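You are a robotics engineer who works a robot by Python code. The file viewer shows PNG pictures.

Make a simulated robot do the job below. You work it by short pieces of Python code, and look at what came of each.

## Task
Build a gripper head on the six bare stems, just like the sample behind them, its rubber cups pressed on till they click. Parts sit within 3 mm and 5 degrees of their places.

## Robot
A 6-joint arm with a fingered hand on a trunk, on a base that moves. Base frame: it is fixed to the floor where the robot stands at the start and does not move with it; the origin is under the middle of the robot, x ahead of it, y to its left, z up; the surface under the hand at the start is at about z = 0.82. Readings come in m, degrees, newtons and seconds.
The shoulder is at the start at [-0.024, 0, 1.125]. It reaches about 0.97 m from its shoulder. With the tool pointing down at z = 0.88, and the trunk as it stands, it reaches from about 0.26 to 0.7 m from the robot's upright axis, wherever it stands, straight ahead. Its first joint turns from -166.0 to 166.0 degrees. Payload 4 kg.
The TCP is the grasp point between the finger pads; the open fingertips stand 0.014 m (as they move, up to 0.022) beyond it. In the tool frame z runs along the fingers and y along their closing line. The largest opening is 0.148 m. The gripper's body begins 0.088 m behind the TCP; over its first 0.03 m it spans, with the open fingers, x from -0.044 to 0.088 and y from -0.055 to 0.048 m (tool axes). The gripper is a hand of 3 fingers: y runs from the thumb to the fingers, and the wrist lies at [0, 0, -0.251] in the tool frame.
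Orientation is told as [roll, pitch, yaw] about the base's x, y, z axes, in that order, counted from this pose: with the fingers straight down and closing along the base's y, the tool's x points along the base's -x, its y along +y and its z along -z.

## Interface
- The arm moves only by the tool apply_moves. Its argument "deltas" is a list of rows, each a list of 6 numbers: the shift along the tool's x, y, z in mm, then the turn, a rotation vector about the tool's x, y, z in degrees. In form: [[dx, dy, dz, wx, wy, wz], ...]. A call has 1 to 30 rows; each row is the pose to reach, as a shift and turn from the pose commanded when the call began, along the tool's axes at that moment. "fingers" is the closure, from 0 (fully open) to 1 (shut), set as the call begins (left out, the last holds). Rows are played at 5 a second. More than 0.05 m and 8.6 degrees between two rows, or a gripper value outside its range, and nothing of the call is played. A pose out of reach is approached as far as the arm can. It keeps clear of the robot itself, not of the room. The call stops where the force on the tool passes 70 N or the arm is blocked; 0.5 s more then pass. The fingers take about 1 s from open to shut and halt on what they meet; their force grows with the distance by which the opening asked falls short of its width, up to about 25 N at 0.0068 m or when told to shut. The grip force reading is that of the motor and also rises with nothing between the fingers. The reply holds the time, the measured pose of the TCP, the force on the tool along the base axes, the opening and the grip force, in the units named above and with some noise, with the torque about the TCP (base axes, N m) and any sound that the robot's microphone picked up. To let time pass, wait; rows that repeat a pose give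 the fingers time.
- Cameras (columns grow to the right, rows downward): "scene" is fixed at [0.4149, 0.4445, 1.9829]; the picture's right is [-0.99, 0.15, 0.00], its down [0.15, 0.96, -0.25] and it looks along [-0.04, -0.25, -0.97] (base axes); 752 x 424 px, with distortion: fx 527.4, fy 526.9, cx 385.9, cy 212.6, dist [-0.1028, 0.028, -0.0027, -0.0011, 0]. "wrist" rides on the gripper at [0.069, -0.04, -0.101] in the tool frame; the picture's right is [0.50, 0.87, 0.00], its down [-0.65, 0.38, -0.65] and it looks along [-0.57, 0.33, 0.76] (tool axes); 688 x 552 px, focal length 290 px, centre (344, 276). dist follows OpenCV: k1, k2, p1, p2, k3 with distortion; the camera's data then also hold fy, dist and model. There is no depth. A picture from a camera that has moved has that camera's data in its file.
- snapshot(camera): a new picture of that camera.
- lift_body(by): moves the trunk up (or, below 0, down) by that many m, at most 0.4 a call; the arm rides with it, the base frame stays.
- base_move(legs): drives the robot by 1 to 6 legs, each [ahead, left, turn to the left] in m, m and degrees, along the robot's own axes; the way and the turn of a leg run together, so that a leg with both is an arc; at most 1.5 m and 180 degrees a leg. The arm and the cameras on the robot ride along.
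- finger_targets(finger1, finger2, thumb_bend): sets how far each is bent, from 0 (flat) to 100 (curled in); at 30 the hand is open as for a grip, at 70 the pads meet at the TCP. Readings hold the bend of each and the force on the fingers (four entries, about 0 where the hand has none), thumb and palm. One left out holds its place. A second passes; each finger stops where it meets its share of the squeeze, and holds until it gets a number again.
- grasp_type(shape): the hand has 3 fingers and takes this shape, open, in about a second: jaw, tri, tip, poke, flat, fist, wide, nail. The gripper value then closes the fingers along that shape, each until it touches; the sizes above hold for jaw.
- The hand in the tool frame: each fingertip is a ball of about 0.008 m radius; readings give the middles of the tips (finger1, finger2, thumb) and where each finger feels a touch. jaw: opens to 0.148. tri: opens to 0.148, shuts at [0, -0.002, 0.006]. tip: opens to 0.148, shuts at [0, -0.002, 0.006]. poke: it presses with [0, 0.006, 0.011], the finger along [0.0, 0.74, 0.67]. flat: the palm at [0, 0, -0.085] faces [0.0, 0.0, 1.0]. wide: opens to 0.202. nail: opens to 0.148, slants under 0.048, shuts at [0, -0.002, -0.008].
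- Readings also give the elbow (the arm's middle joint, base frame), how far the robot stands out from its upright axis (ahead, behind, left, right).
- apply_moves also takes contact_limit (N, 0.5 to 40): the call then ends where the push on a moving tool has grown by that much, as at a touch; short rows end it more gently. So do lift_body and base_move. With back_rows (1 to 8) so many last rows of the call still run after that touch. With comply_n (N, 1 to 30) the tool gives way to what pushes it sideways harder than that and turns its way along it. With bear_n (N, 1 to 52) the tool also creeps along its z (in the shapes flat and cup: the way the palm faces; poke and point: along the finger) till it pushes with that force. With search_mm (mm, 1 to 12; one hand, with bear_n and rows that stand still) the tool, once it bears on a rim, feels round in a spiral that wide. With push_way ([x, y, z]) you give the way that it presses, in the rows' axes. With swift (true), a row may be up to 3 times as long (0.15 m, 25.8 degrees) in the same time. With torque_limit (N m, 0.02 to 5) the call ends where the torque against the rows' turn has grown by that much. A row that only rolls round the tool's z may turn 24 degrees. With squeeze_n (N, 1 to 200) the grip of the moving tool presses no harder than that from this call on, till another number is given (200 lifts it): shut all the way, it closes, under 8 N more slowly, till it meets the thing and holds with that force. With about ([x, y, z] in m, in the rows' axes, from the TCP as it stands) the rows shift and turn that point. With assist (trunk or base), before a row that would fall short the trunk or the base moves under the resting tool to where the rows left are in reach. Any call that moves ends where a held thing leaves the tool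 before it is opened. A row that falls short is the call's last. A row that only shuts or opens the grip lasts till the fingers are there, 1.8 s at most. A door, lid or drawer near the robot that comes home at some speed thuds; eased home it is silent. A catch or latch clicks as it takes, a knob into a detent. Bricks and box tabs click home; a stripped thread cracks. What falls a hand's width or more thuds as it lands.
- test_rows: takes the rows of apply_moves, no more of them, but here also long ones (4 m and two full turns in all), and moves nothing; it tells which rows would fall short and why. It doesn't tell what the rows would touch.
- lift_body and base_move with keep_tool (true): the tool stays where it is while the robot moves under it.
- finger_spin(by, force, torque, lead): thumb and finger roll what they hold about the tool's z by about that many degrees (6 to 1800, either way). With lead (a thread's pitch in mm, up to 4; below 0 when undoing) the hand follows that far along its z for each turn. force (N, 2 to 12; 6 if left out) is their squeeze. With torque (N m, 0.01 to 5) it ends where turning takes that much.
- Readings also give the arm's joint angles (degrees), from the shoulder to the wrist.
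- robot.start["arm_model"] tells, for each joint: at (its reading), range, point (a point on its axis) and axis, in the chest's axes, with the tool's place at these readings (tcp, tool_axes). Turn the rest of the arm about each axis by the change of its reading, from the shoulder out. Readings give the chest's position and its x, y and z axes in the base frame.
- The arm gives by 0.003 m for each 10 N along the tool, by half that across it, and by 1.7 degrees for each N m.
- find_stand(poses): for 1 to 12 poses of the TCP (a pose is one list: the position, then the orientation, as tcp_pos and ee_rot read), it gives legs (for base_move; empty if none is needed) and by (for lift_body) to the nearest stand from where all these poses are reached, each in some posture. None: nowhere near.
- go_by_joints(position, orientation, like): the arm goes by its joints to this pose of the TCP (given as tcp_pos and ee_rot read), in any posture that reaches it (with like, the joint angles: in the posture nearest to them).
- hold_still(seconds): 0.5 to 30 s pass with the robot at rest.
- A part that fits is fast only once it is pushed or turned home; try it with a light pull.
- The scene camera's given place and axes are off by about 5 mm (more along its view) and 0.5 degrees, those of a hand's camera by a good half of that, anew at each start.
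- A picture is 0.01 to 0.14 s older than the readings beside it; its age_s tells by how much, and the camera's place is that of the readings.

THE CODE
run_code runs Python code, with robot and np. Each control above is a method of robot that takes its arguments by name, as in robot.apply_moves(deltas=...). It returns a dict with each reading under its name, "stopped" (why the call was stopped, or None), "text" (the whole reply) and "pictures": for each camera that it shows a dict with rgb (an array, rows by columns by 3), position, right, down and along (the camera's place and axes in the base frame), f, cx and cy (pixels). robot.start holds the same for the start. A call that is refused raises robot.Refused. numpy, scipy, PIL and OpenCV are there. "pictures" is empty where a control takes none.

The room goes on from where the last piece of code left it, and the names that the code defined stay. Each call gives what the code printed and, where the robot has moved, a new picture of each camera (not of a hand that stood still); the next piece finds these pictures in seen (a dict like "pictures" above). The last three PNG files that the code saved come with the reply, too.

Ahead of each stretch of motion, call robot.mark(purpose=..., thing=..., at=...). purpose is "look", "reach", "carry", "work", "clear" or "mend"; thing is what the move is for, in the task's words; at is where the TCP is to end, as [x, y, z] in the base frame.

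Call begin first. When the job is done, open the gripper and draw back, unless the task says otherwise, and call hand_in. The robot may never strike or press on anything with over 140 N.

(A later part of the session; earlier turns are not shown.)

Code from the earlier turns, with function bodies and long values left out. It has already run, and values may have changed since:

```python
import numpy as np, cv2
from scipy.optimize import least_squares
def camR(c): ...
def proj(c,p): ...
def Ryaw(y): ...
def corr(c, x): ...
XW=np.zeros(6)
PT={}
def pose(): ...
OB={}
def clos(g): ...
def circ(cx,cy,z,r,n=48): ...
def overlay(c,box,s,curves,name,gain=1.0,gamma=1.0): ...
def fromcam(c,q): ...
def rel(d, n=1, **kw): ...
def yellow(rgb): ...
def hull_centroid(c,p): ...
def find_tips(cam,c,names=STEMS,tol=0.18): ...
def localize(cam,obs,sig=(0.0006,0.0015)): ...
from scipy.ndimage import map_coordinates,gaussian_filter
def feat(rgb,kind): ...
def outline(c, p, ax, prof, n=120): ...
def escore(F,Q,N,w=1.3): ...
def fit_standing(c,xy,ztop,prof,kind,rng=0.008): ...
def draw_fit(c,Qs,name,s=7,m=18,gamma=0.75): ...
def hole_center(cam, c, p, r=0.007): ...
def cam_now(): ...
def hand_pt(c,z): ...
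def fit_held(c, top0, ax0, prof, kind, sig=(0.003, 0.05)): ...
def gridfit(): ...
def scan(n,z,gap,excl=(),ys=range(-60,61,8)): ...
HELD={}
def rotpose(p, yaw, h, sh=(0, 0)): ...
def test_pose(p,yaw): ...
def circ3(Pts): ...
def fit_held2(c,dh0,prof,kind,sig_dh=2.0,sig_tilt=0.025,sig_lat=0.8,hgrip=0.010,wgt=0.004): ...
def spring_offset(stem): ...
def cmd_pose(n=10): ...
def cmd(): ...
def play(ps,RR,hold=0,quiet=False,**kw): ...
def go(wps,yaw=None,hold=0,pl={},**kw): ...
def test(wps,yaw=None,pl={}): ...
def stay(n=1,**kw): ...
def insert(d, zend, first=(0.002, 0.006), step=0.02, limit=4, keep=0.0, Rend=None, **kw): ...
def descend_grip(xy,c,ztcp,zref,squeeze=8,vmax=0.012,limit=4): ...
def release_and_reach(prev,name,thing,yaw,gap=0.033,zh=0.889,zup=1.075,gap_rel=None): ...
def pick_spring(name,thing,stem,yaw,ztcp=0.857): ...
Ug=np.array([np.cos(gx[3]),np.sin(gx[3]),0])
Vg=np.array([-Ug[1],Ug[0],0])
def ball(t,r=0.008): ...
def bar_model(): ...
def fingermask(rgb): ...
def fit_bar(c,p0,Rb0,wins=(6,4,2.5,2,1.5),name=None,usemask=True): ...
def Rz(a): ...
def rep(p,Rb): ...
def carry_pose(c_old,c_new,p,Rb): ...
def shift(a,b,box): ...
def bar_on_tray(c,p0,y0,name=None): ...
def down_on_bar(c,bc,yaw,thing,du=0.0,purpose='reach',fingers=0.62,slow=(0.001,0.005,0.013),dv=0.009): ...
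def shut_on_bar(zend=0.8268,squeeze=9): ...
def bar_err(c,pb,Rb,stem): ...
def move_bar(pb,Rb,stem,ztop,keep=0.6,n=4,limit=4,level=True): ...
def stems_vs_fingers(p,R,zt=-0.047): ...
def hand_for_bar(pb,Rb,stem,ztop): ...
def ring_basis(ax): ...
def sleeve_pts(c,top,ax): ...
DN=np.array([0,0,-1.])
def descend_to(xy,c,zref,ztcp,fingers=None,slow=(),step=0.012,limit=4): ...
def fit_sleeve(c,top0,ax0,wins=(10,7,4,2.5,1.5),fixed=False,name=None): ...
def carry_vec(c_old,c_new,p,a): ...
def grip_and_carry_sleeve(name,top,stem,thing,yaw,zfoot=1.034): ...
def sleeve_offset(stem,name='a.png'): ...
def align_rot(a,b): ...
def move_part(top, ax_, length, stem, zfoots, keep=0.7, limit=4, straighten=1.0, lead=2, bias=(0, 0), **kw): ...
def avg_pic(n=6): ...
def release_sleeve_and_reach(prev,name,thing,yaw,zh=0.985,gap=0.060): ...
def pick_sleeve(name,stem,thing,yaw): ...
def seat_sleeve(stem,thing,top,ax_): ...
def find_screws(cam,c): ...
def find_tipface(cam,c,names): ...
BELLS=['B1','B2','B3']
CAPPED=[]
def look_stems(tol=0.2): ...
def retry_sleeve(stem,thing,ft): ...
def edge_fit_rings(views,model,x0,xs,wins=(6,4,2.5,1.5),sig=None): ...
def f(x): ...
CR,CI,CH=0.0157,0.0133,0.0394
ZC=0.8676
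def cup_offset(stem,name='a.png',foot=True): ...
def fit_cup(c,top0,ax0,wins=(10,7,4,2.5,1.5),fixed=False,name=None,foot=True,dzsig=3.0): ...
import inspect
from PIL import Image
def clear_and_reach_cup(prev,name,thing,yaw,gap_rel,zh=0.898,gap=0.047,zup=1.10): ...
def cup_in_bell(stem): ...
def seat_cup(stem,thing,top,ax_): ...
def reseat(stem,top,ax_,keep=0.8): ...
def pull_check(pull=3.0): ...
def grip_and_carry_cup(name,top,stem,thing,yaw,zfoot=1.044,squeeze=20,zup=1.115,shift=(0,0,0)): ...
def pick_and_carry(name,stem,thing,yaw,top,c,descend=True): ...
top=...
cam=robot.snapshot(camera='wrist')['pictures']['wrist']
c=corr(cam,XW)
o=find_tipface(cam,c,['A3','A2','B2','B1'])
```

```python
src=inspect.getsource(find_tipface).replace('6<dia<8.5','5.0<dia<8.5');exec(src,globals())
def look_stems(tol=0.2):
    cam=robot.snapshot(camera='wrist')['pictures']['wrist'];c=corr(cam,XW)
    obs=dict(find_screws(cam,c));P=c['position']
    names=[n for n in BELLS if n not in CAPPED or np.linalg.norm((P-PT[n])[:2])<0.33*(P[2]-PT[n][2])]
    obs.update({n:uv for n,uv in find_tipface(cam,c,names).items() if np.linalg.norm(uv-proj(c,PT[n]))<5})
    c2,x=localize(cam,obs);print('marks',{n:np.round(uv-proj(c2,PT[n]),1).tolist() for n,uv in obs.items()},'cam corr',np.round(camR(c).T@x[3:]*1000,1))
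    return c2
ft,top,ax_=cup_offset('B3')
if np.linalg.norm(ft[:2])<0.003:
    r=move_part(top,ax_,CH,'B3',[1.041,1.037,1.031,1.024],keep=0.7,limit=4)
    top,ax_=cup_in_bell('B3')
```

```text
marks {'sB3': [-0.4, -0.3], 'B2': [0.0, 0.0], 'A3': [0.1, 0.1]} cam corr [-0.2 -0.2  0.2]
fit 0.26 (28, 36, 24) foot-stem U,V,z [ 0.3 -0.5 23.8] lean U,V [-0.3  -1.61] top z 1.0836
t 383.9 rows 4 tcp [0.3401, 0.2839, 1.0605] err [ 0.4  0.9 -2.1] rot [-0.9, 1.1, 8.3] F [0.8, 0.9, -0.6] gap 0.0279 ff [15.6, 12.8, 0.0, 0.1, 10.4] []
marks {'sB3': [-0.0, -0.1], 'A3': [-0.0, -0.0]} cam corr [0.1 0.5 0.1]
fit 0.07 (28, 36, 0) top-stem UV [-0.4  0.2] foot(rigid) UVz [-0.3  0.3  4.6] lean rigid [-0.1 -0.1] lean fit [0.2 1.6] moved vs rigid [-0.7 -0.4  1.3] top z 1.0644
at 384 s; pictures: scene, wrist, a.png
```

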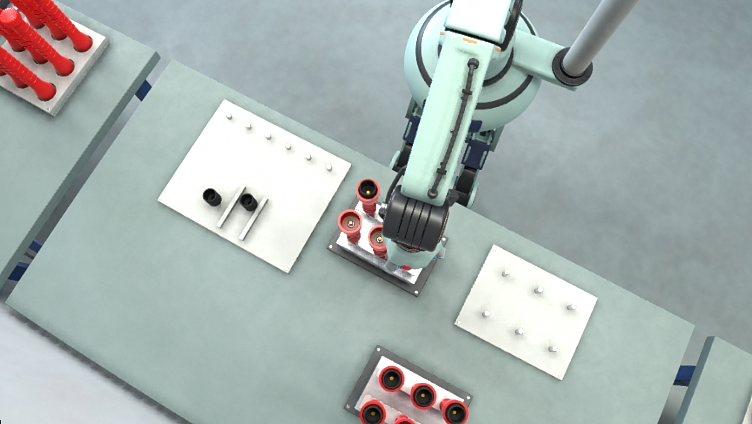

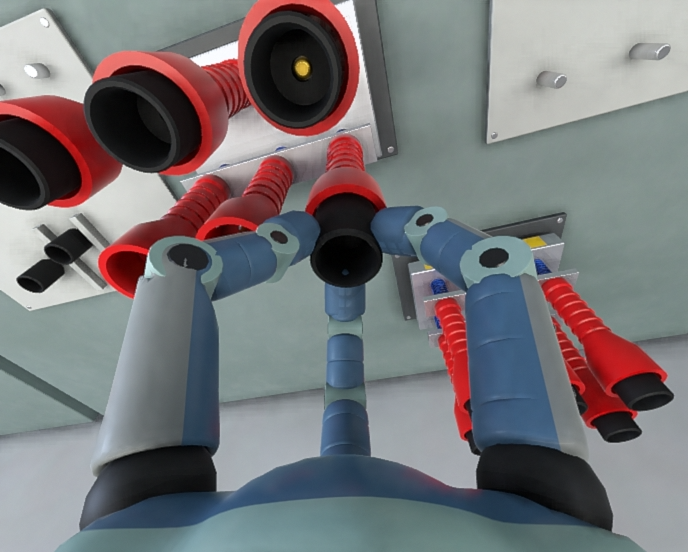

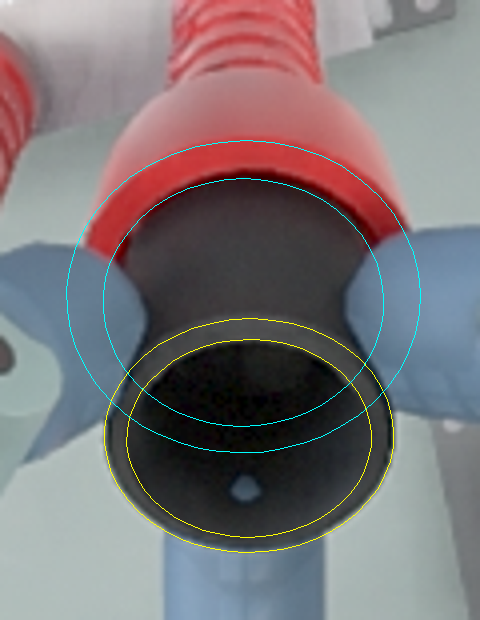

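```python
r=seat_cup('B3','fourth rubber cup',top,ax_)
if 'snap' in r['text']: r=pull_check()
top,ax_=cup_in_bell('B3')
```

```text
t 384.9 rows 3 tcp [0.34, 0.283, 1.0503] err [ 0.1  0.1 -0.7] rot [-0.9, 1.1, 8.3] F [0.3, -0.7, -0.6] gap 0.0277 ff [16.1, 13.0, 0.1, 0.0, 10.7] []
t 385.9 rows 4 tcp [0.3397, 0.2831, 1.0476] err [-0.2  0.2 -3.4] rot [-0.4, 1.2, 8.3] F [-0.6, 1.2, 18.6] gap 0.0288 ff [30.9, 21.4, 0.1, 0.0, 19.3] ['mean force: [-0.18, 0.8, 13.31]']
marks {'sB3': [-0.1, -0.2], 'A3': [-0.0, 0.1]} cam corr [-0.3  0.5  0.1]
fit 0.2 (27, 36, 0) top-stem UV [-0.1  0.4] foot(rigid) UVz [-0.3  0.8 -8.2] lean rigid [ 0.2 -0.5] lean fit [1.  1.1] moved vs rigid [0.4 0.1 0.9] top z 1.0517
at 386 s; pictures: scene, wrist, a.png
```

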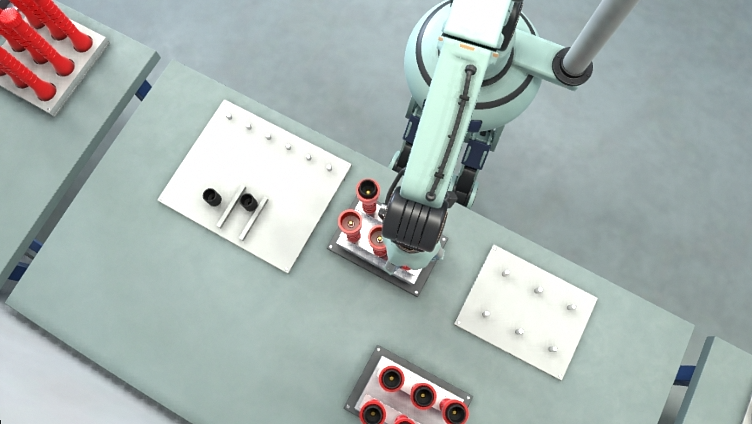

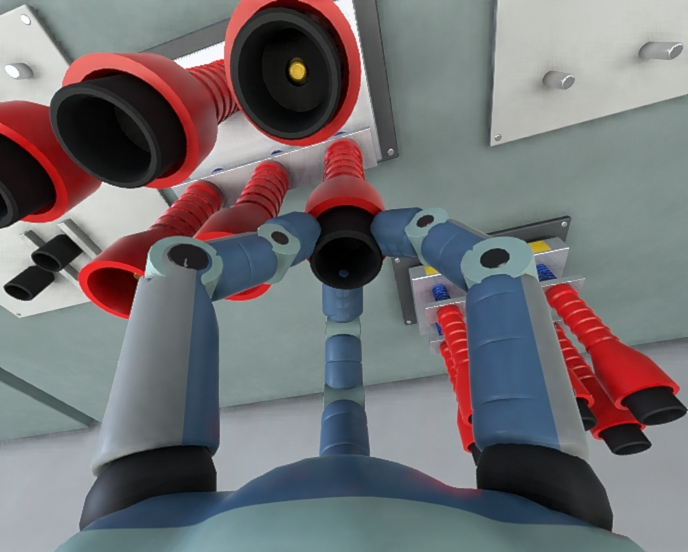

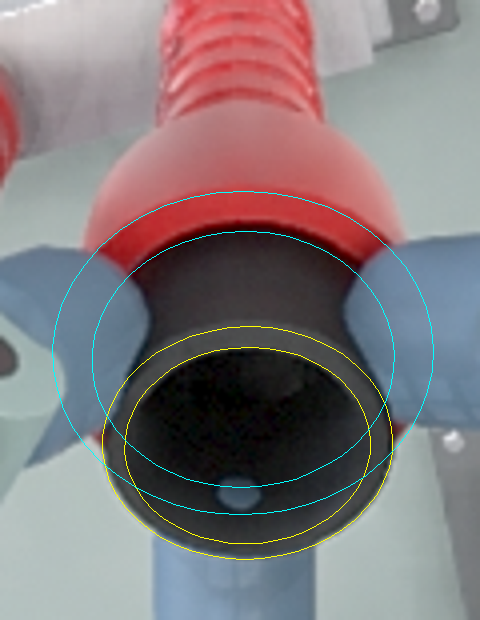

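```python
print(r['touch'],r['fingertips'],r['wrist_torque'])
r=stay(4,bear_n=27)
print(r['touch'],r['fingertips'],r['wrist_torque'])
top,ax_=cup_in_bell('B3')
```

```text
[[0.0151, 0.0096, 0.008], [-0.0105, 0.0072, 0.0057], [0.0013, -0.0149, 0.0053]] [[0.0182, 0.0119, 0.0049], [-0.0154, 0.0079, 0.0043], [0.0, -0.0199, 0.0046]] [0.13, 0.14, 0.02]
t 386.9 rows 4 tcp [0.3396, 0.2831, 1.0474] err [-0.1  0.4  8. ] rot [-0.3, 1.2, 8.3] F [0.1, 1.4, 26.4] gap 0.0288 ff [33.9, 23.6, 0.1, 0.1, 23.9] ['mean force: [-0.25, 0.79, 24.94]']
[[0.0147, 0.0099, 0.0078], [-0.0127, 0.0073, 0.0061], [0.0007, -0.0159, 0.0065]] [[0.0182, 0.0119, 0.0049], [-0.0158, 0.0074, 0.0039], [0.0, -0.0199, 0.0046]] [0.06, 0.12, 0.01]
marks {'sB3': [-0.0, -0.2], 'A3': [-0.0, 0.1]} cam corr [-0.4  0.6  0.1]
fit 0.2 (27, 36, 0) top-stem UV [-0.3  0.1] foot(rigid) UVz [-0.4  0.5 -8. ] lean rigid [ 0.3 -0.5] lean fit [0.8 1. ] moved vs rigid [-0.1 -0.2  0.4] top z 1.0518
at 387 s; pictures: scene, wrist, a.png
```

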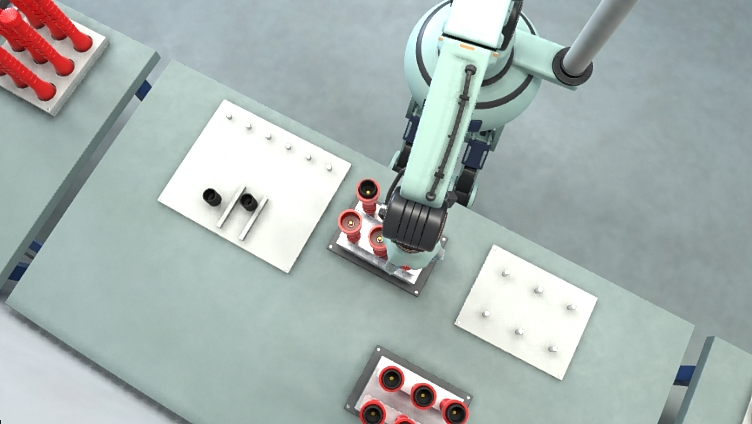

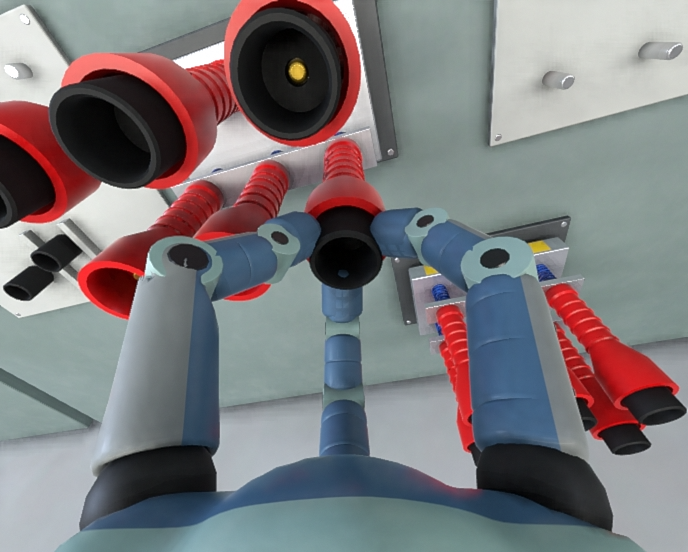

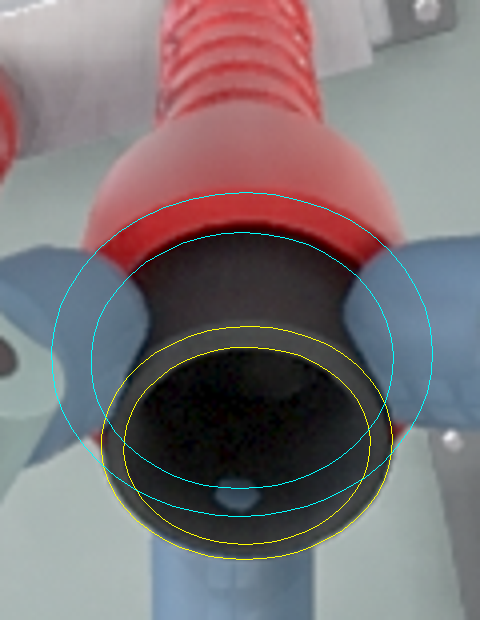

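```python
pc,Rc=cmd();pm,_=pose();print(pc,pm)
robot.mark(purpose='mend',thing='fourth rubber cup',at=[pm[0],pm[1],pm[2]+0.0048])
r=play([np.r_[pc[:2],pc[2]+f*(pm[2]-pc[2])] for f in (0.45,0.8,1.0)],[Rc]*3)
pc,Rc=cmd()
if 'heard' not in r['text']:
    r=play([pc,pc+[0,0,0.0048]],[Rc]*2,fingers=clos(0.037))
    c=look_stems();top,ax_,e,n=fit_cup(c,np.r_[PT['B3'][:2],1.0516],DN,wins=(6,4,2.5,1.5),foot=False);print(top,ax_,e,n,(top-PT['B3'])*1000,(top-hand_pt(c,top[2]))*1000)
    HELD.update(c=c,top=top,ax=DN)
```

```text
[0.3399 0.2829 1.0363] [0.3396 0.2831 1.0474]
t 388.0 rows 3 tcp [0.3401, 0.2837, 1.0488] err [0.2 0.8 1.4] rot [-1.0, 1.3, 8.2] F [-0.4, 1.7, 2.0] gap 0.0282 ff [18.4, 14.8, 0.0, 0.0, 14.9] []
t 389.5 rows 2 tcp [0.3398, 0.2827, 1.0525] err [-0.1 -0.2  0.3] rot [-1.0, 1.2, 8.2] F [0.2, -0.3, -0.2] gap 0.0367 ff [0.0, 0.1, 0.0, 0.0, 0.0] []
marks {'sB3': [-0.3, -0.4], 'A3': [0.0, 0.1]} cam corr [-0.6  0.   0.4]
[0.3374 0.2831 1.0513] [-0.0266 -0.0266 -0.9993] 0.22 (28, 36, 0) [ 0.6064  0.1025 30.8173] [-0.4036 -0.0248  0.    ]
at 389 s; pictures: scene, wrist
```

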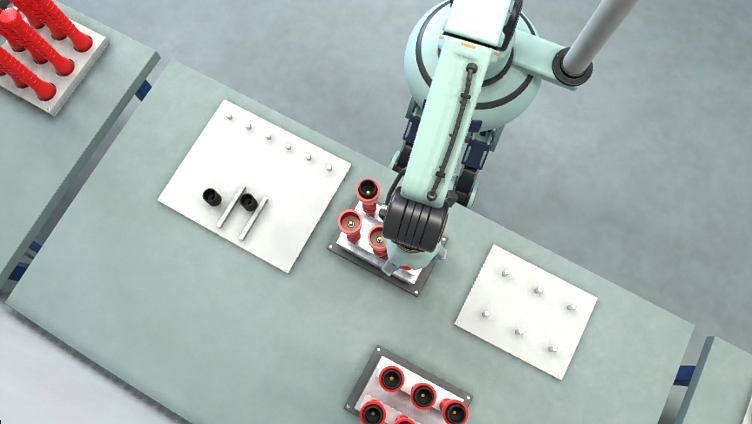

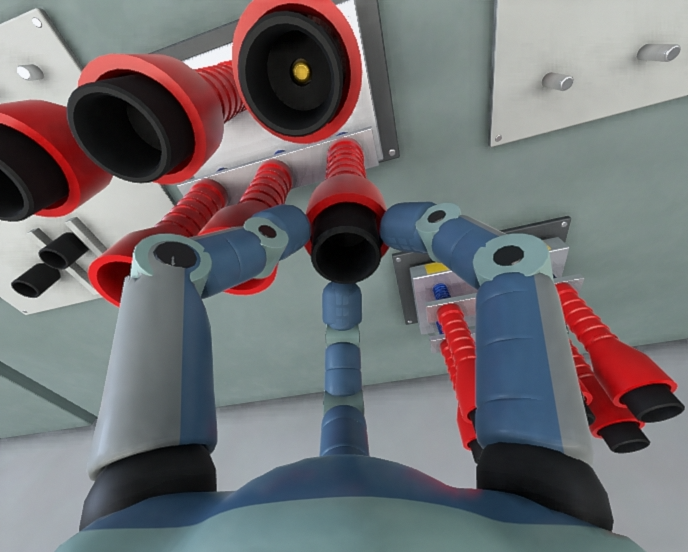

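```python
pc,Rc=cmd();t=pc+[0,0,0.0008]
r=play([t,t,t],[Rc]*3,fingers=1.0,squeeze_n=22);print(r['grip_force'])
robot.mark(purpose='work',thing='fourth rubber cup',at=[t[0],t[1],1.049])
r=stay(4,bear_n=20);print(r['touch'])
if 'snap' in r['text']: r=pull_check()
top,ax_=cup_in_bell('B3')
```

```text
t 390.8 rows 3 tcp [0.3397, 0.2827, 1.0528] err [-0.2 -0.2 -0.2] rot [-1.0, 1.3, 8.4] F [-0.5, 0.0, -0.5] gap 0.0254 ff [14.6, 12.8, 0.1, 0.0, 13.4] ['mean force: [0.04, -0.08, -0.09]']
15.2
t 391.7 rows 4 tcp [0.3397, 0.2832, 1.0479] err [-0.2  0.3 -5.1] rot [-0.8, 1.2, 8.2] F [0.3, -0.9, 17.4] gap 0.0267 ff [24.9, 21.0, 0.0, 0.0, 23.9] ['mean force: [-0.4, -0.26, 11.36]', 'heard: snap']
[[0.0141, 0.0076, 0.005], [-0.0123, 0.0086, 0.0053], [0.0009, -0.0148, 0.0051]]
t 392.6 rows 4 tcp [0.3396, 0.2834, 1.05] err [0.1 0.9 2.1] rot [-0.9, 1.2, 8.2] F [-0.3, -0.5, 5.5] gap 0.0268 ff [24.2, 20.6, 0.0, 0.1, 22.5] []
d [-0.066 -0.11   3.   ]
t 393.5 rows 4 tcp [0.3387, 0.2829, 1.0498] err [-0.7  0.5 -1.1] rot [-1.0, 1.2, 8.2] F [-0.3, 0.8, 0.4] gap 0.0256 ff [15.9, 13.5, 0.1, 0.0, 14.4] ['mean force: [-0.15, -0.3, 0.12]']
marks {'sB3': [-0.2, -0.4], 'A3': [0.0, 0.1]} cam corr [-0.6 -0.3  0.5]
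fit 0.17 (29, 35, 0) top-stem UV [0.  0.9] foot(rigid) UVz [  0.    0.9 -10.2] lean rigid [-0. -0.] lean fit [0.1 1.7] moved vs rigid [0.2 0.4 0.6] top z 1.0496
at 394 s; pictures: scene, wrist, a.png
```

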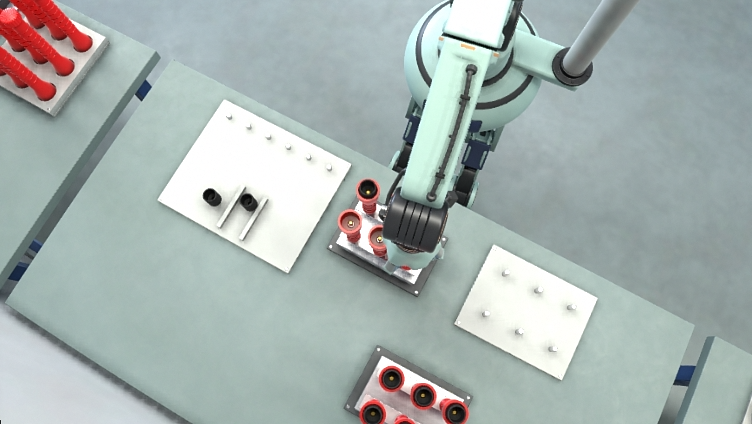

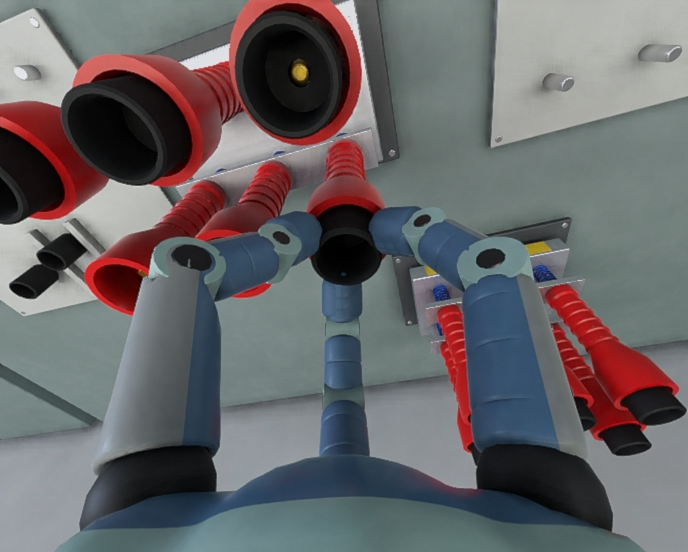

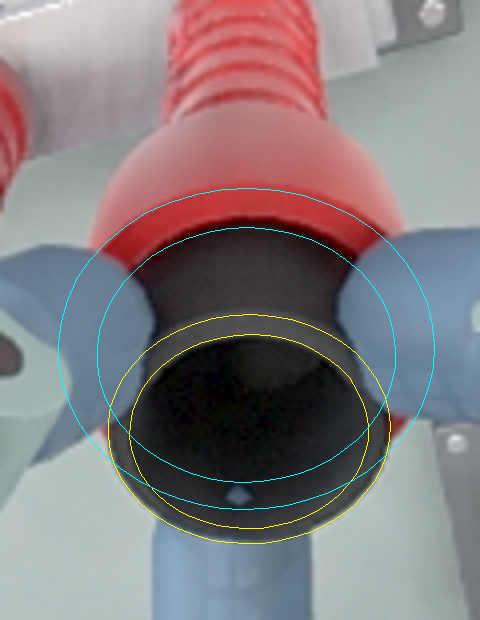

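```python
pc,Rc=cmd();d=np.array([0,0,0.0015])
r=play([pc+d*0.6,pc+d,pc+d,pc+d],[Rc]*4)
```

```text
t 395.2 rows 4 tcp [0.3384, 0.2833, 1.0498] err [-1.   0.9 -2.6] rot [-1.0, 1.2, 8.2] F [-0.1, 1.3, -3.0] gap 0.0253 ff [15.9, 13.6, 0.0, 0.0, 13.8] ['mean force: [-0.08, 0.06, -0.57]']
at 395 s; pictures: scene, wrist
```

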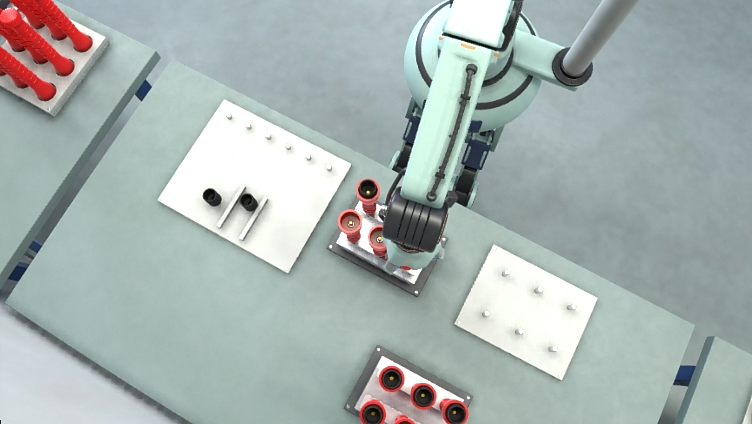

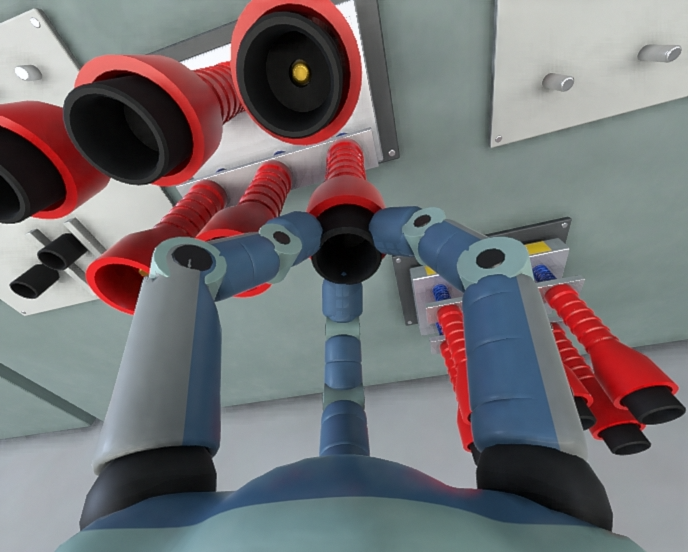

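```python
for i in range(4):
    s=robot.snapshot(camera='wrist');print(s.get('ft_force'),s.get('tcp_pos'),s.get('time_s'), [l for l in s['text'].split('\n') if 'heard' in l])
```

```text
None None None []
None None None []
None None None []
None None None []
at 395 s; pictures: none, as the robot has not moved
```

```python
h=robot.hold_still(seconds=0.5);print([l for l in h['text'].split('\n') if l.startswith(('tcp','ft_','mean','heard','finger f'))])
```

```text
['tcp_pos: [0.3383, 0.2833, 1.0497]', 'ft_force: [-0.4, 1.2, -3.3]', 'mean force: [-0.04, 0.9, -2.57]', 'finger forces: [20.5, 16.9, 0.0, 0.0, 18.0, 0.1]']
at 396 s; pictures: scene, wrist
```

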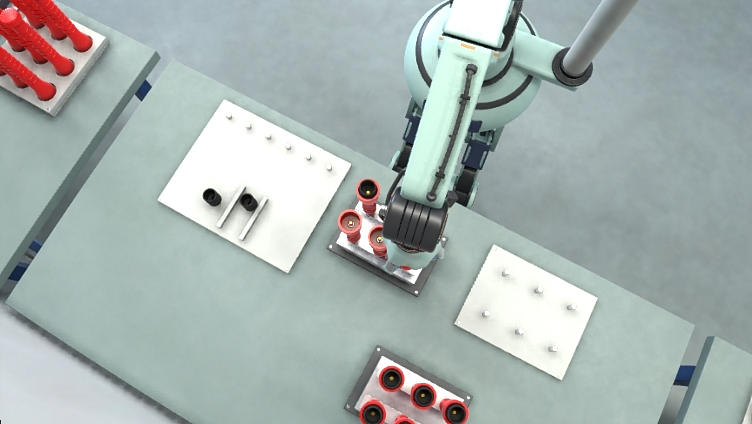

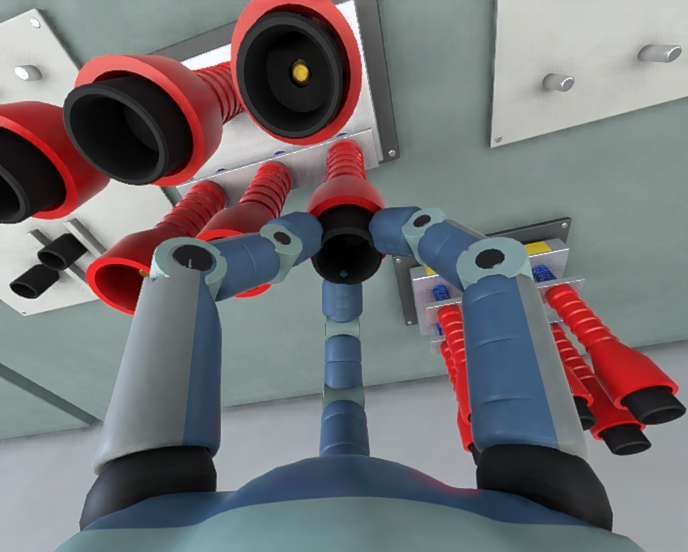

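```python
CAPPED.append('B3')
pc,Rc=cmd();t=np.r_[OB['cupC'][:2],0.898]
if test([[pc[0],pc[1],1.10],[t[0],t[1],1.08],t,t-[0,0,0.03]],8.3,dict(rad=[0.028,0.075,0.001],turn=(0.15,0.85),acc=0.011)):
    r=clear_and_reach_cup('fourth rubber cup','cupC','fifth rubber cup',8.3,0.047)
    c=cam_now(); top,ax_,e,n=fit_cup(c,np.r_[OB['cupC'][:2],ZC],DN,name='a.png');print(top,ax_,e,n,hand_pt(c,top[2]))
```

```text
17 every row is in reach
t 397.4 rows 1 tcp [0.3378, 0.282, 1.0536] err [-1.6 -0.4  1.2] rot [-1.0, 1.3, 8.2] F [0.0, 0.7, 0.1] gap 0.0482 ff [0.1, 0.1, 0.1, 0.0, 0.0] ['mean force: [0.11, 0.22, -2.12]']
t 401.0 rows 16 tcp [0.6578, 0.0856, 0.8966] err [-1.3 -2.3 -1.4] rot [-0.2, 0.1, 8.4] F [0.0, -0.4, 0.1] gap 0.0482 ff [0.0, 0.1, 0.1, 0.0, 0.0] []
[0.6612 0.0879 0.867 ] [-0.0005 -0.0017 -1.    ] 0.23 (28, 32, 23) [0.6567 0.0861 0.867 ]
at 401 s; pictures: scene, wrist, a.png
```

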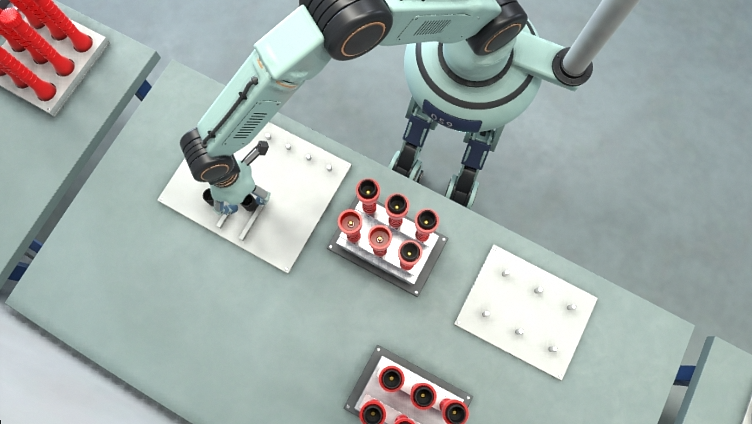

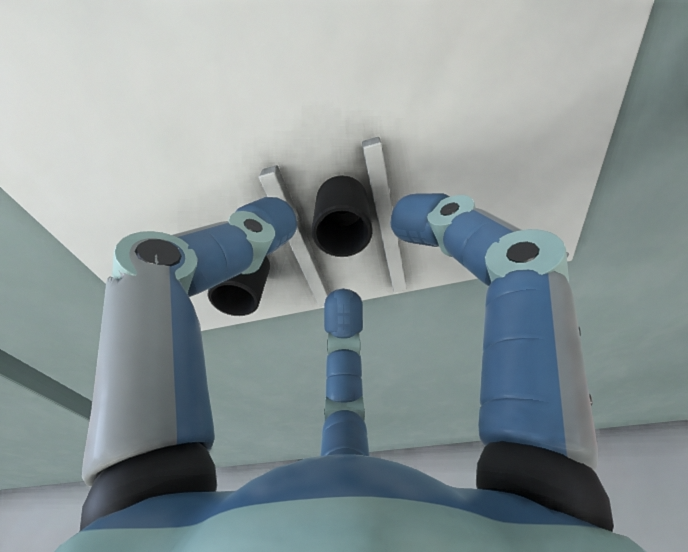

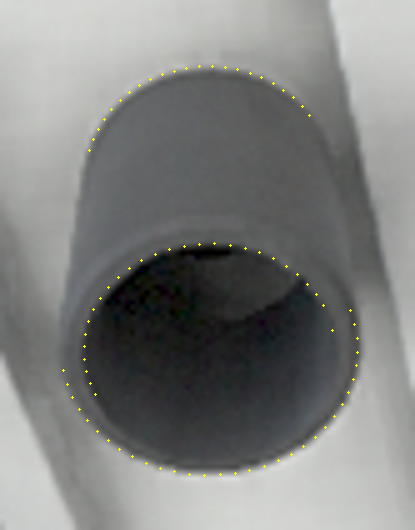

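```python
def down_cup(thing,top,c,h=0.0022):
    z=0.5*(top[2]+0.8683)+h
    robot.mark(purpose='reach',thing=thing,at=[top[0],top[1],z])
    r=descend_to(top[:2],c,top[2],z)
    c=cam_now(); top,ax_,e,n=fit_cup(c,top,DN,wins=(7,4,2.5,1.5));hp=hand_pt(c,top[2]);dz=pose()[0][2]-top[2]
    print('down',top,ax_,e,n,'cup-hand',np.round((top-hp)*1000,1),'tcp-top',round(dz*1000,1))
    return top,top-hp,dz
top,off,dz=down_cup('fifth rubber cup',top,c)
```

```text
t 402.5 rows 3 tcp [0.6612, 0.0866, 0.87] err [-1.1 -0.7  0.1] rot [-0.2, 0.1, 8.4] F [0.8, -1.1, 0.2] gap 0.0482 ff [0.0, 0.1, 0.1, 0.0, 0.1] []
down [0.6618 0.0872 0.8686] [ 0.0012 -0.0018 -1.    ] 0.26 (28, 32, 23) cup-hand [1.  0.9 0. ] tcp-top 1.4
at 402 s; pictures: scene, wrist
```

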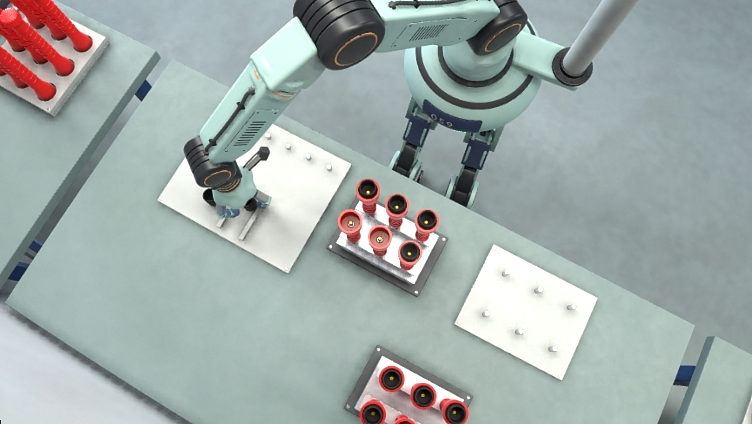

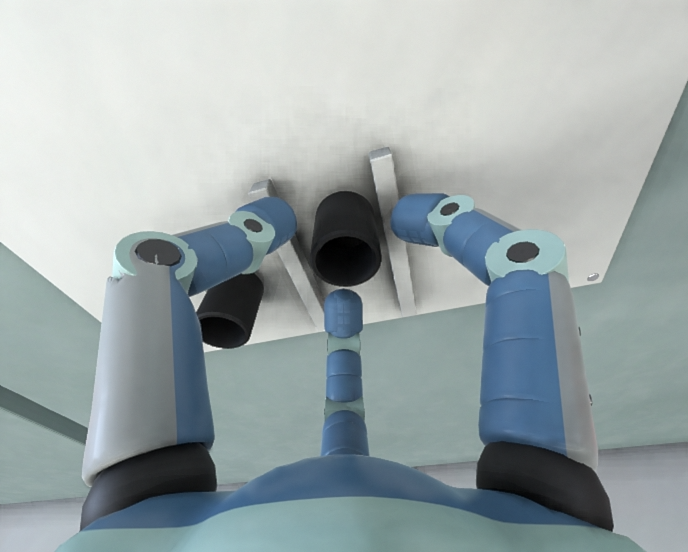

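```python
src=inspect.getsource(grip_and_carry_cup).replace("r=play([t,t],[Rc,Rc],","k=5 if np.any(shift) else 2;r=play([t]*k,[Rc]*k,");exec(src,globals())
if grip_and_carry_cup('cupC',top,'B2','fifth rubber cup',8.3,shift=(0.0006,0.0005,0.0009),squeeze=22):
    ft,top,ax_=cup_offset('B2');print('top-tcp',top[2]-pose()[0][2])
```

```text
t 404.0 rows 5 tcp [0.662, 0.0864, 0.8705] err [-0.9 -1.4 -0.3] rot [-0.2, 0.1, 8.4] F [0.1, 0.9, -0.1] gap 0.0263 ff [12.2, 10.8, 0.0, 0.1, 13.2] ['mean force: [0.25, 0.07, 0.33]']
[[0.0182, 0.0115, 0.0061], [-0.0165, 0.0112, 0.0048], [-0.0001, -0.0201, 0.0066]] 15.5
gripped [0.662  0.0892 0.8688] [ 0.0001  0.0037 -1.    ] 0.24 (27, 36, 22)
17 every row is in reach
t 407.7 rows 17 tcp [0.3844, 0.2437, 1.0849] err [-1.8  0.8 -0.1] rot [-0.3, 0.1, 8.4] F [-0.1, 0.4, -0.8] gap 0.0263 ff [14.2, 13.3, 0.0, 0.0, 17.7] []
marks {'sA1': [0.2, 0.1], 'B1': [-0.1, 0.1], 'A2': [-0.1, 0.1], 'A3': [0.0, -0.2]} cam corr [-0.   0.  -0.2]
fit 0.24 (28, 35, 23) foot-stem U,V,z [-0.4 -2.9 24.3] lean U,V [-0.11 -0.27] top z 1.0842
top-tcp -0.0007447596033065551
at 408 s; pictures: scene, wrist, a.png
```

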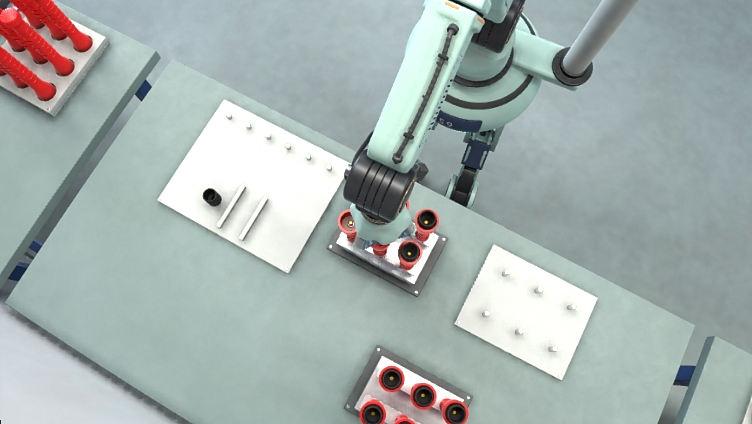

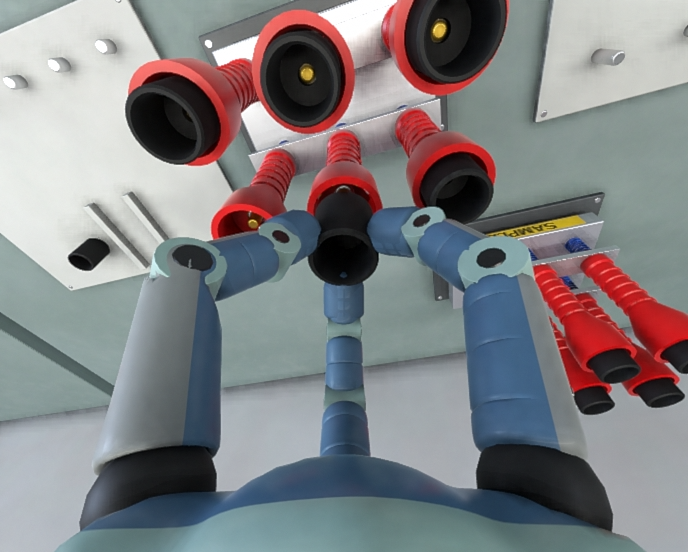

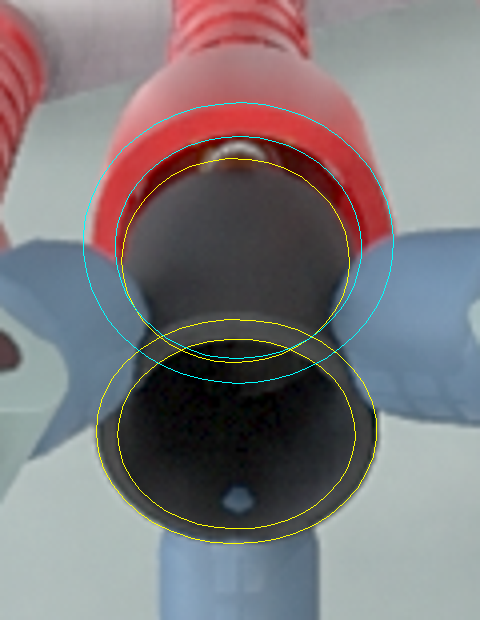

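```python
c=HELD['c']
e1,e2=ring_basis(ax_);an=np.linspace(0,2*np.pi,60);ring=np.outer(np.cos(an),e1)+np.outer(np.sin(an),e2)
uv=proj(c,top+ax_*CH+ring*CR)
im=(255*(c['rgb'][175:235,305:385]/255.)**0.6).astype(np.uint8)
I=Image.fromarray(im).resize((960,720),Image.BICUBIC)
from PIL import ImageDraw
d=ImageDraw.Draw(I)
for u,v in uv: x=(u-305+0.5)*12;y=(v-175+0.5)*12;d.ellipse([x-2,y-2,x+2,y+2],fill='yellow')
I.save('b.png')
```

```text
at 408 s; pictures: b.png
```

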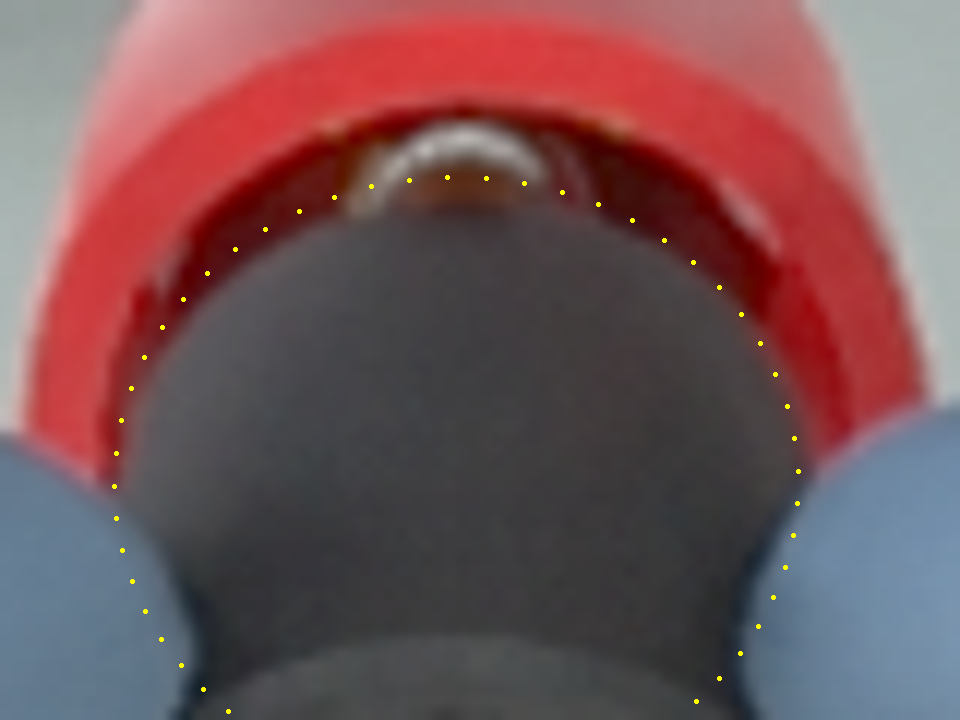

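```python
def refit_foot(c,top,ax0,show=True):
    A=c['rgb'].astype(float);CHR=gaussian_filter(A[...,0]-0.5*(A[...,1]+A[...,2]),0.5)
    v=c['position']-top;v-=ax0*(v@ax0);v/=np.linalg.norm(v);w=np.cross(ax0,v);an=np.radians(np.linspace(-72,72,30))
    def geo(x):
        a=ax0*CH+(v*x[0]+w*x[1])/1000;return a/np.linalg.norm(a)
    def pts(x,da=0):
        ax=geo(x);vv=v-ax*(ax@v);vv/=np.linalg.norm(vv);ww=np.cross(ax,vv)
        return top+ax*CH+CR*(np.outer(np.cos(an+da),vv)+np.outer(np.sin(an+da),ww))
    x=np.zeros(2)
    for it in range(3):
        uv=proj(c,pts(x));t=proj(c,pts(x,1e-3))-uv;t/=np.linalg.norm(t,axis=1)[:,None];N=np.stack([t[:,1],-t[:,0]],1)
        N*=np.sign(((uv-proj(c,top+geo(x)*CH))*N).sum(1))[:,None]
        s=np.arange(-6,4.01,0.1);X=uv[:,None]+N[:,None]*s[None,:,None];I=map_coordinates(CHR,[X[...,1],X[...,0]],order=1)
        off=np.zeros(len(an));ok=np.zeros(len(an),bool)
        for i in range(len(an)):
            lo=I[i,:10].mean();j=np.argmax(I[i]>lo+12)
            if j==0 or j+20>=len(s): continue
            hi=I[i,min(j+18,len(s)-1)]
            if hi-lo<25: continue
            off[i]=s[np.argmax(I[i]>(lo+hi)/2)];ok[i]=True
        tgt=uv+N*off[:,None]
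        sol=least_squares(lambda x:np.r_[((proj(c,pts(x)[ok])-tgt[ok])*N[ok]).sum(1)/0.5,x/3],x,loss='soft_l1');x=sol.x
    if show:
        I=Image.fromarray((255*(c['rgb'][170:235,305:385]/255.)**0.6).astype(np.uint8)).resize((800,650),Image.BICUBIC);d=ImageDraw.Draw(I)
        for u,vv in proj(c,pts(x)): xx=(u-305+0.5)*10;y=(vv-170+0.5)*10;d.ellipse([xx-2,y-2,xx+2,y+2],fill='yellow')
        I.save('b.png')
    print('foot refit',np.round(x,2),ok.sum(),round(float(np.median(np.abs(sol.fun)))*0.5,2))
    return geo(x)
ax2=refit_foot(c,top,ax_);f=top+ax2*CH-PT['B2']
print(np.round([f@Ug*1000,f@Vg*1000,f[2]*1000],1),np.round(np.degrees([-ax2@Ug,-ax2@Vg]),2))
t3,a3,e,n=fit_cup(c,top,ax2,wins=(2.5,1.5),foot=False,dzsig=1.5);print((t3-top)*1000,np.round(np.degrees([-a3@Ug,-a3@Vg]),2))
```

```text
foot refit [-1.23  0.52] 25 0.11
[-0.5 -1.6 24.3] [ 0.18 -2.19]
[-0.2821 -0.2549  0.5087] [ 0.9  -0.06]
at 408 s; pictures: b.png
```

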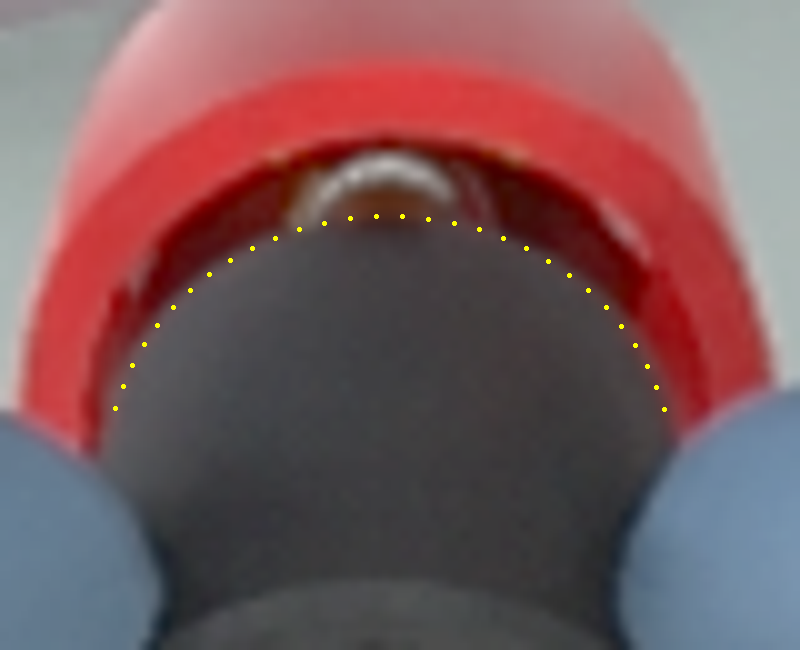

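```python
ax_=ax2*0.8+ax_*0.2;ax_/=np.linalg.norm(ax_);HELD['ax']=ax_
r=move_part(top,ax_,CH,'B2',[1.041,1.037,1.031,1.024],keep=0.7,limit=4)
top,ax_=cup_in_bell('B2')
```

```text
t 409.0 rows 4 tcp [0.3884, 0.2456, 1.0642] err [ 0.5  0.2 -0. ] rot [-1.3, 1.3, 8.4] F [0.2, -1.0, -0.1] gap 0.0263 ff [13.7, 13.1, 0.0, 0.0, 17.7] []
marks {'sA1': [0.2, 0.2], 'A2': [-0.2, -0.2]} cam corr [0.  1.3 0.4]
fit 0.19 (27, 35, 0) top-stem UV [ 0.6 -0.2] foot(rigid) UVz [ 0.3 -0.1  4. ] lean rigid [ 0.3 -0.2] lean fit [1.5 1.2] moved vs rigid [-0.1 -0.3  0.4] top z 1.0638
at 409 s; pictures: scene, wrist, a.png
```

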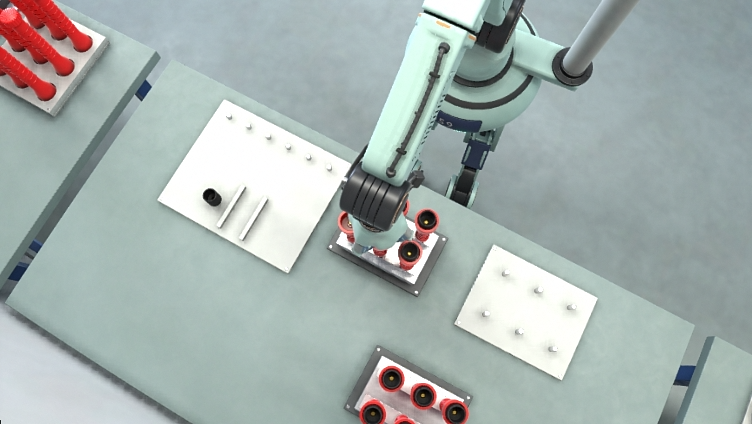

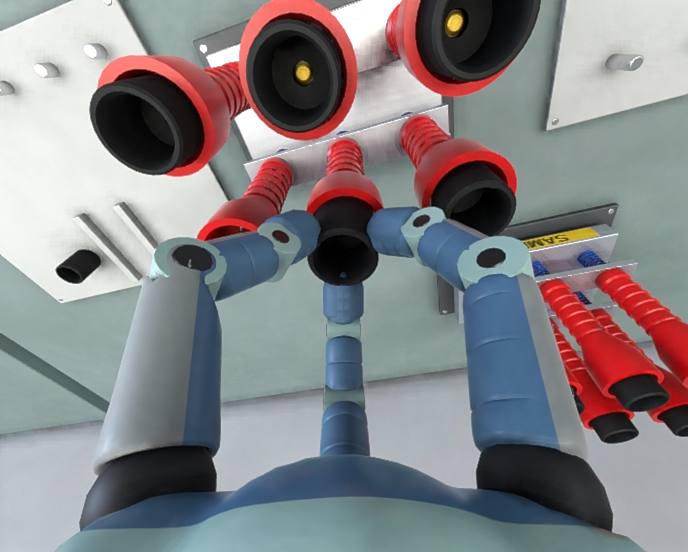

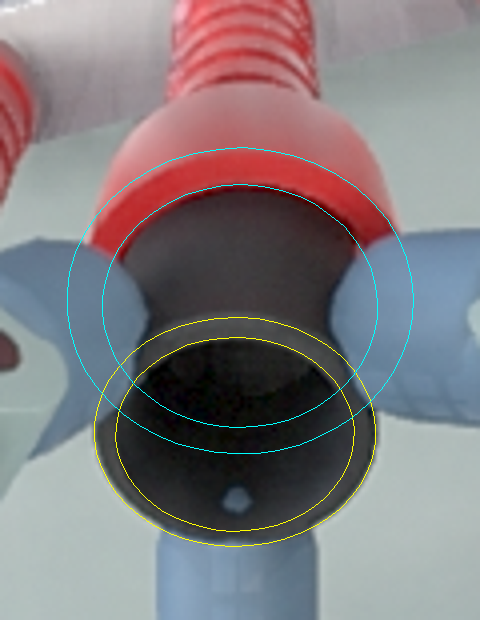

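```python
def pull_check(pull=3.2):
    pc,Rc=cmd();pm,_=pose()
    ps=[np.r_[pc[:2],pc[2]+f*(pm[2]+0.0005-pc[2])] for f in (0.4,0.72,0.92,1.0)]
    r=play(ps,[Rc]*4)
    if 'heard' in r['text']: return r
    F=np.array(r['ft_force']);dz=float(np.clip((F[2]+pull)*0.00045,0.0008,0.0036));pc,Rc=cmd()
    d=np.r_[np.clip(F[:2]*0.00022,-0.001,0.001),dz];print('d',d*1000)
    return play([pc+d*0.55,pc+d,pc+d,pc+d],[Rc]*4)
r=seat_cup('B2','fifth rubber cup',top,ax_);print(r['touch'])
if 'snap' in r['text']: r=pull_check()
top,ax_=cup_in_bell('B2')
```

```text
t 410.1 rows 3 tcp [0.3894, 0.2459, 1.0531] err [ 1.6  0.2 -0.7] rot [-1.3, 1.3, 8.4] F [0.8, 1.2, 0.2] gap 0.0263 ff [13.8, 13.2, 0.0, 0.0, 17.7] []
t 411.3 rows 4 tcp [0.388, 0.2465, 1.0484] err [ 0.2  0.8 -5.4] rot [-1.1, 1.1, 8.4] F [-0.6, -0.7, 20.7] gap 0.0274 ff [21.2, 22.1, 0.1, 0.0, 25.5] ['mean force: [-0.8, 0.45, 13.16]', 'heard: snap']
[[0.0139, 0.0066, 0.0047], [-0.013, 0.0074, 0.0038], [-0.0004, -0.0156, 0.0048]]
t 412.6 rows 4 tcp [0.388, 0.2463, 1.0502] err [0.  0.5 1.3] rot [-1.2, 1.2, 8.4] F [-0.2, -0.3, 1.1] gap 0.0265 ff [17.4, 18.1, 0.0, 0.0, 19.4] []
d [-0.044 -0.066  1.935]
t 413.6 rows 4 tcp [0.388, 0.2463, 1.0506] err [ 0.1  0.5 -0.2] rot [-1.2, 1.3, 8.4] F [-0.7, 0.2, -3.7] gap 0.0257 ff [18.0, 18.1, 0.1, 0.0, 19.8] ['mean force: [-0.01, -0.13, -2.73]']
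marks {'sA1': [0.3, 0.1], 'A2': [-0.2, -0.0]} cam corr [-0.9  0.3  0.3]
fit 0.16 (29, 35, 0) top-stem UV [-0.   0.6] foot(rigid) UVz [-0.3  0.7 -8.9] lean rigid [ 0.3 -0.2] lean fit [0.8 2.2] moved vs rigid [-0.3  0.4  0.6] top z 1.0509
at 414 s; pictures: scene, wrist, a.png
```

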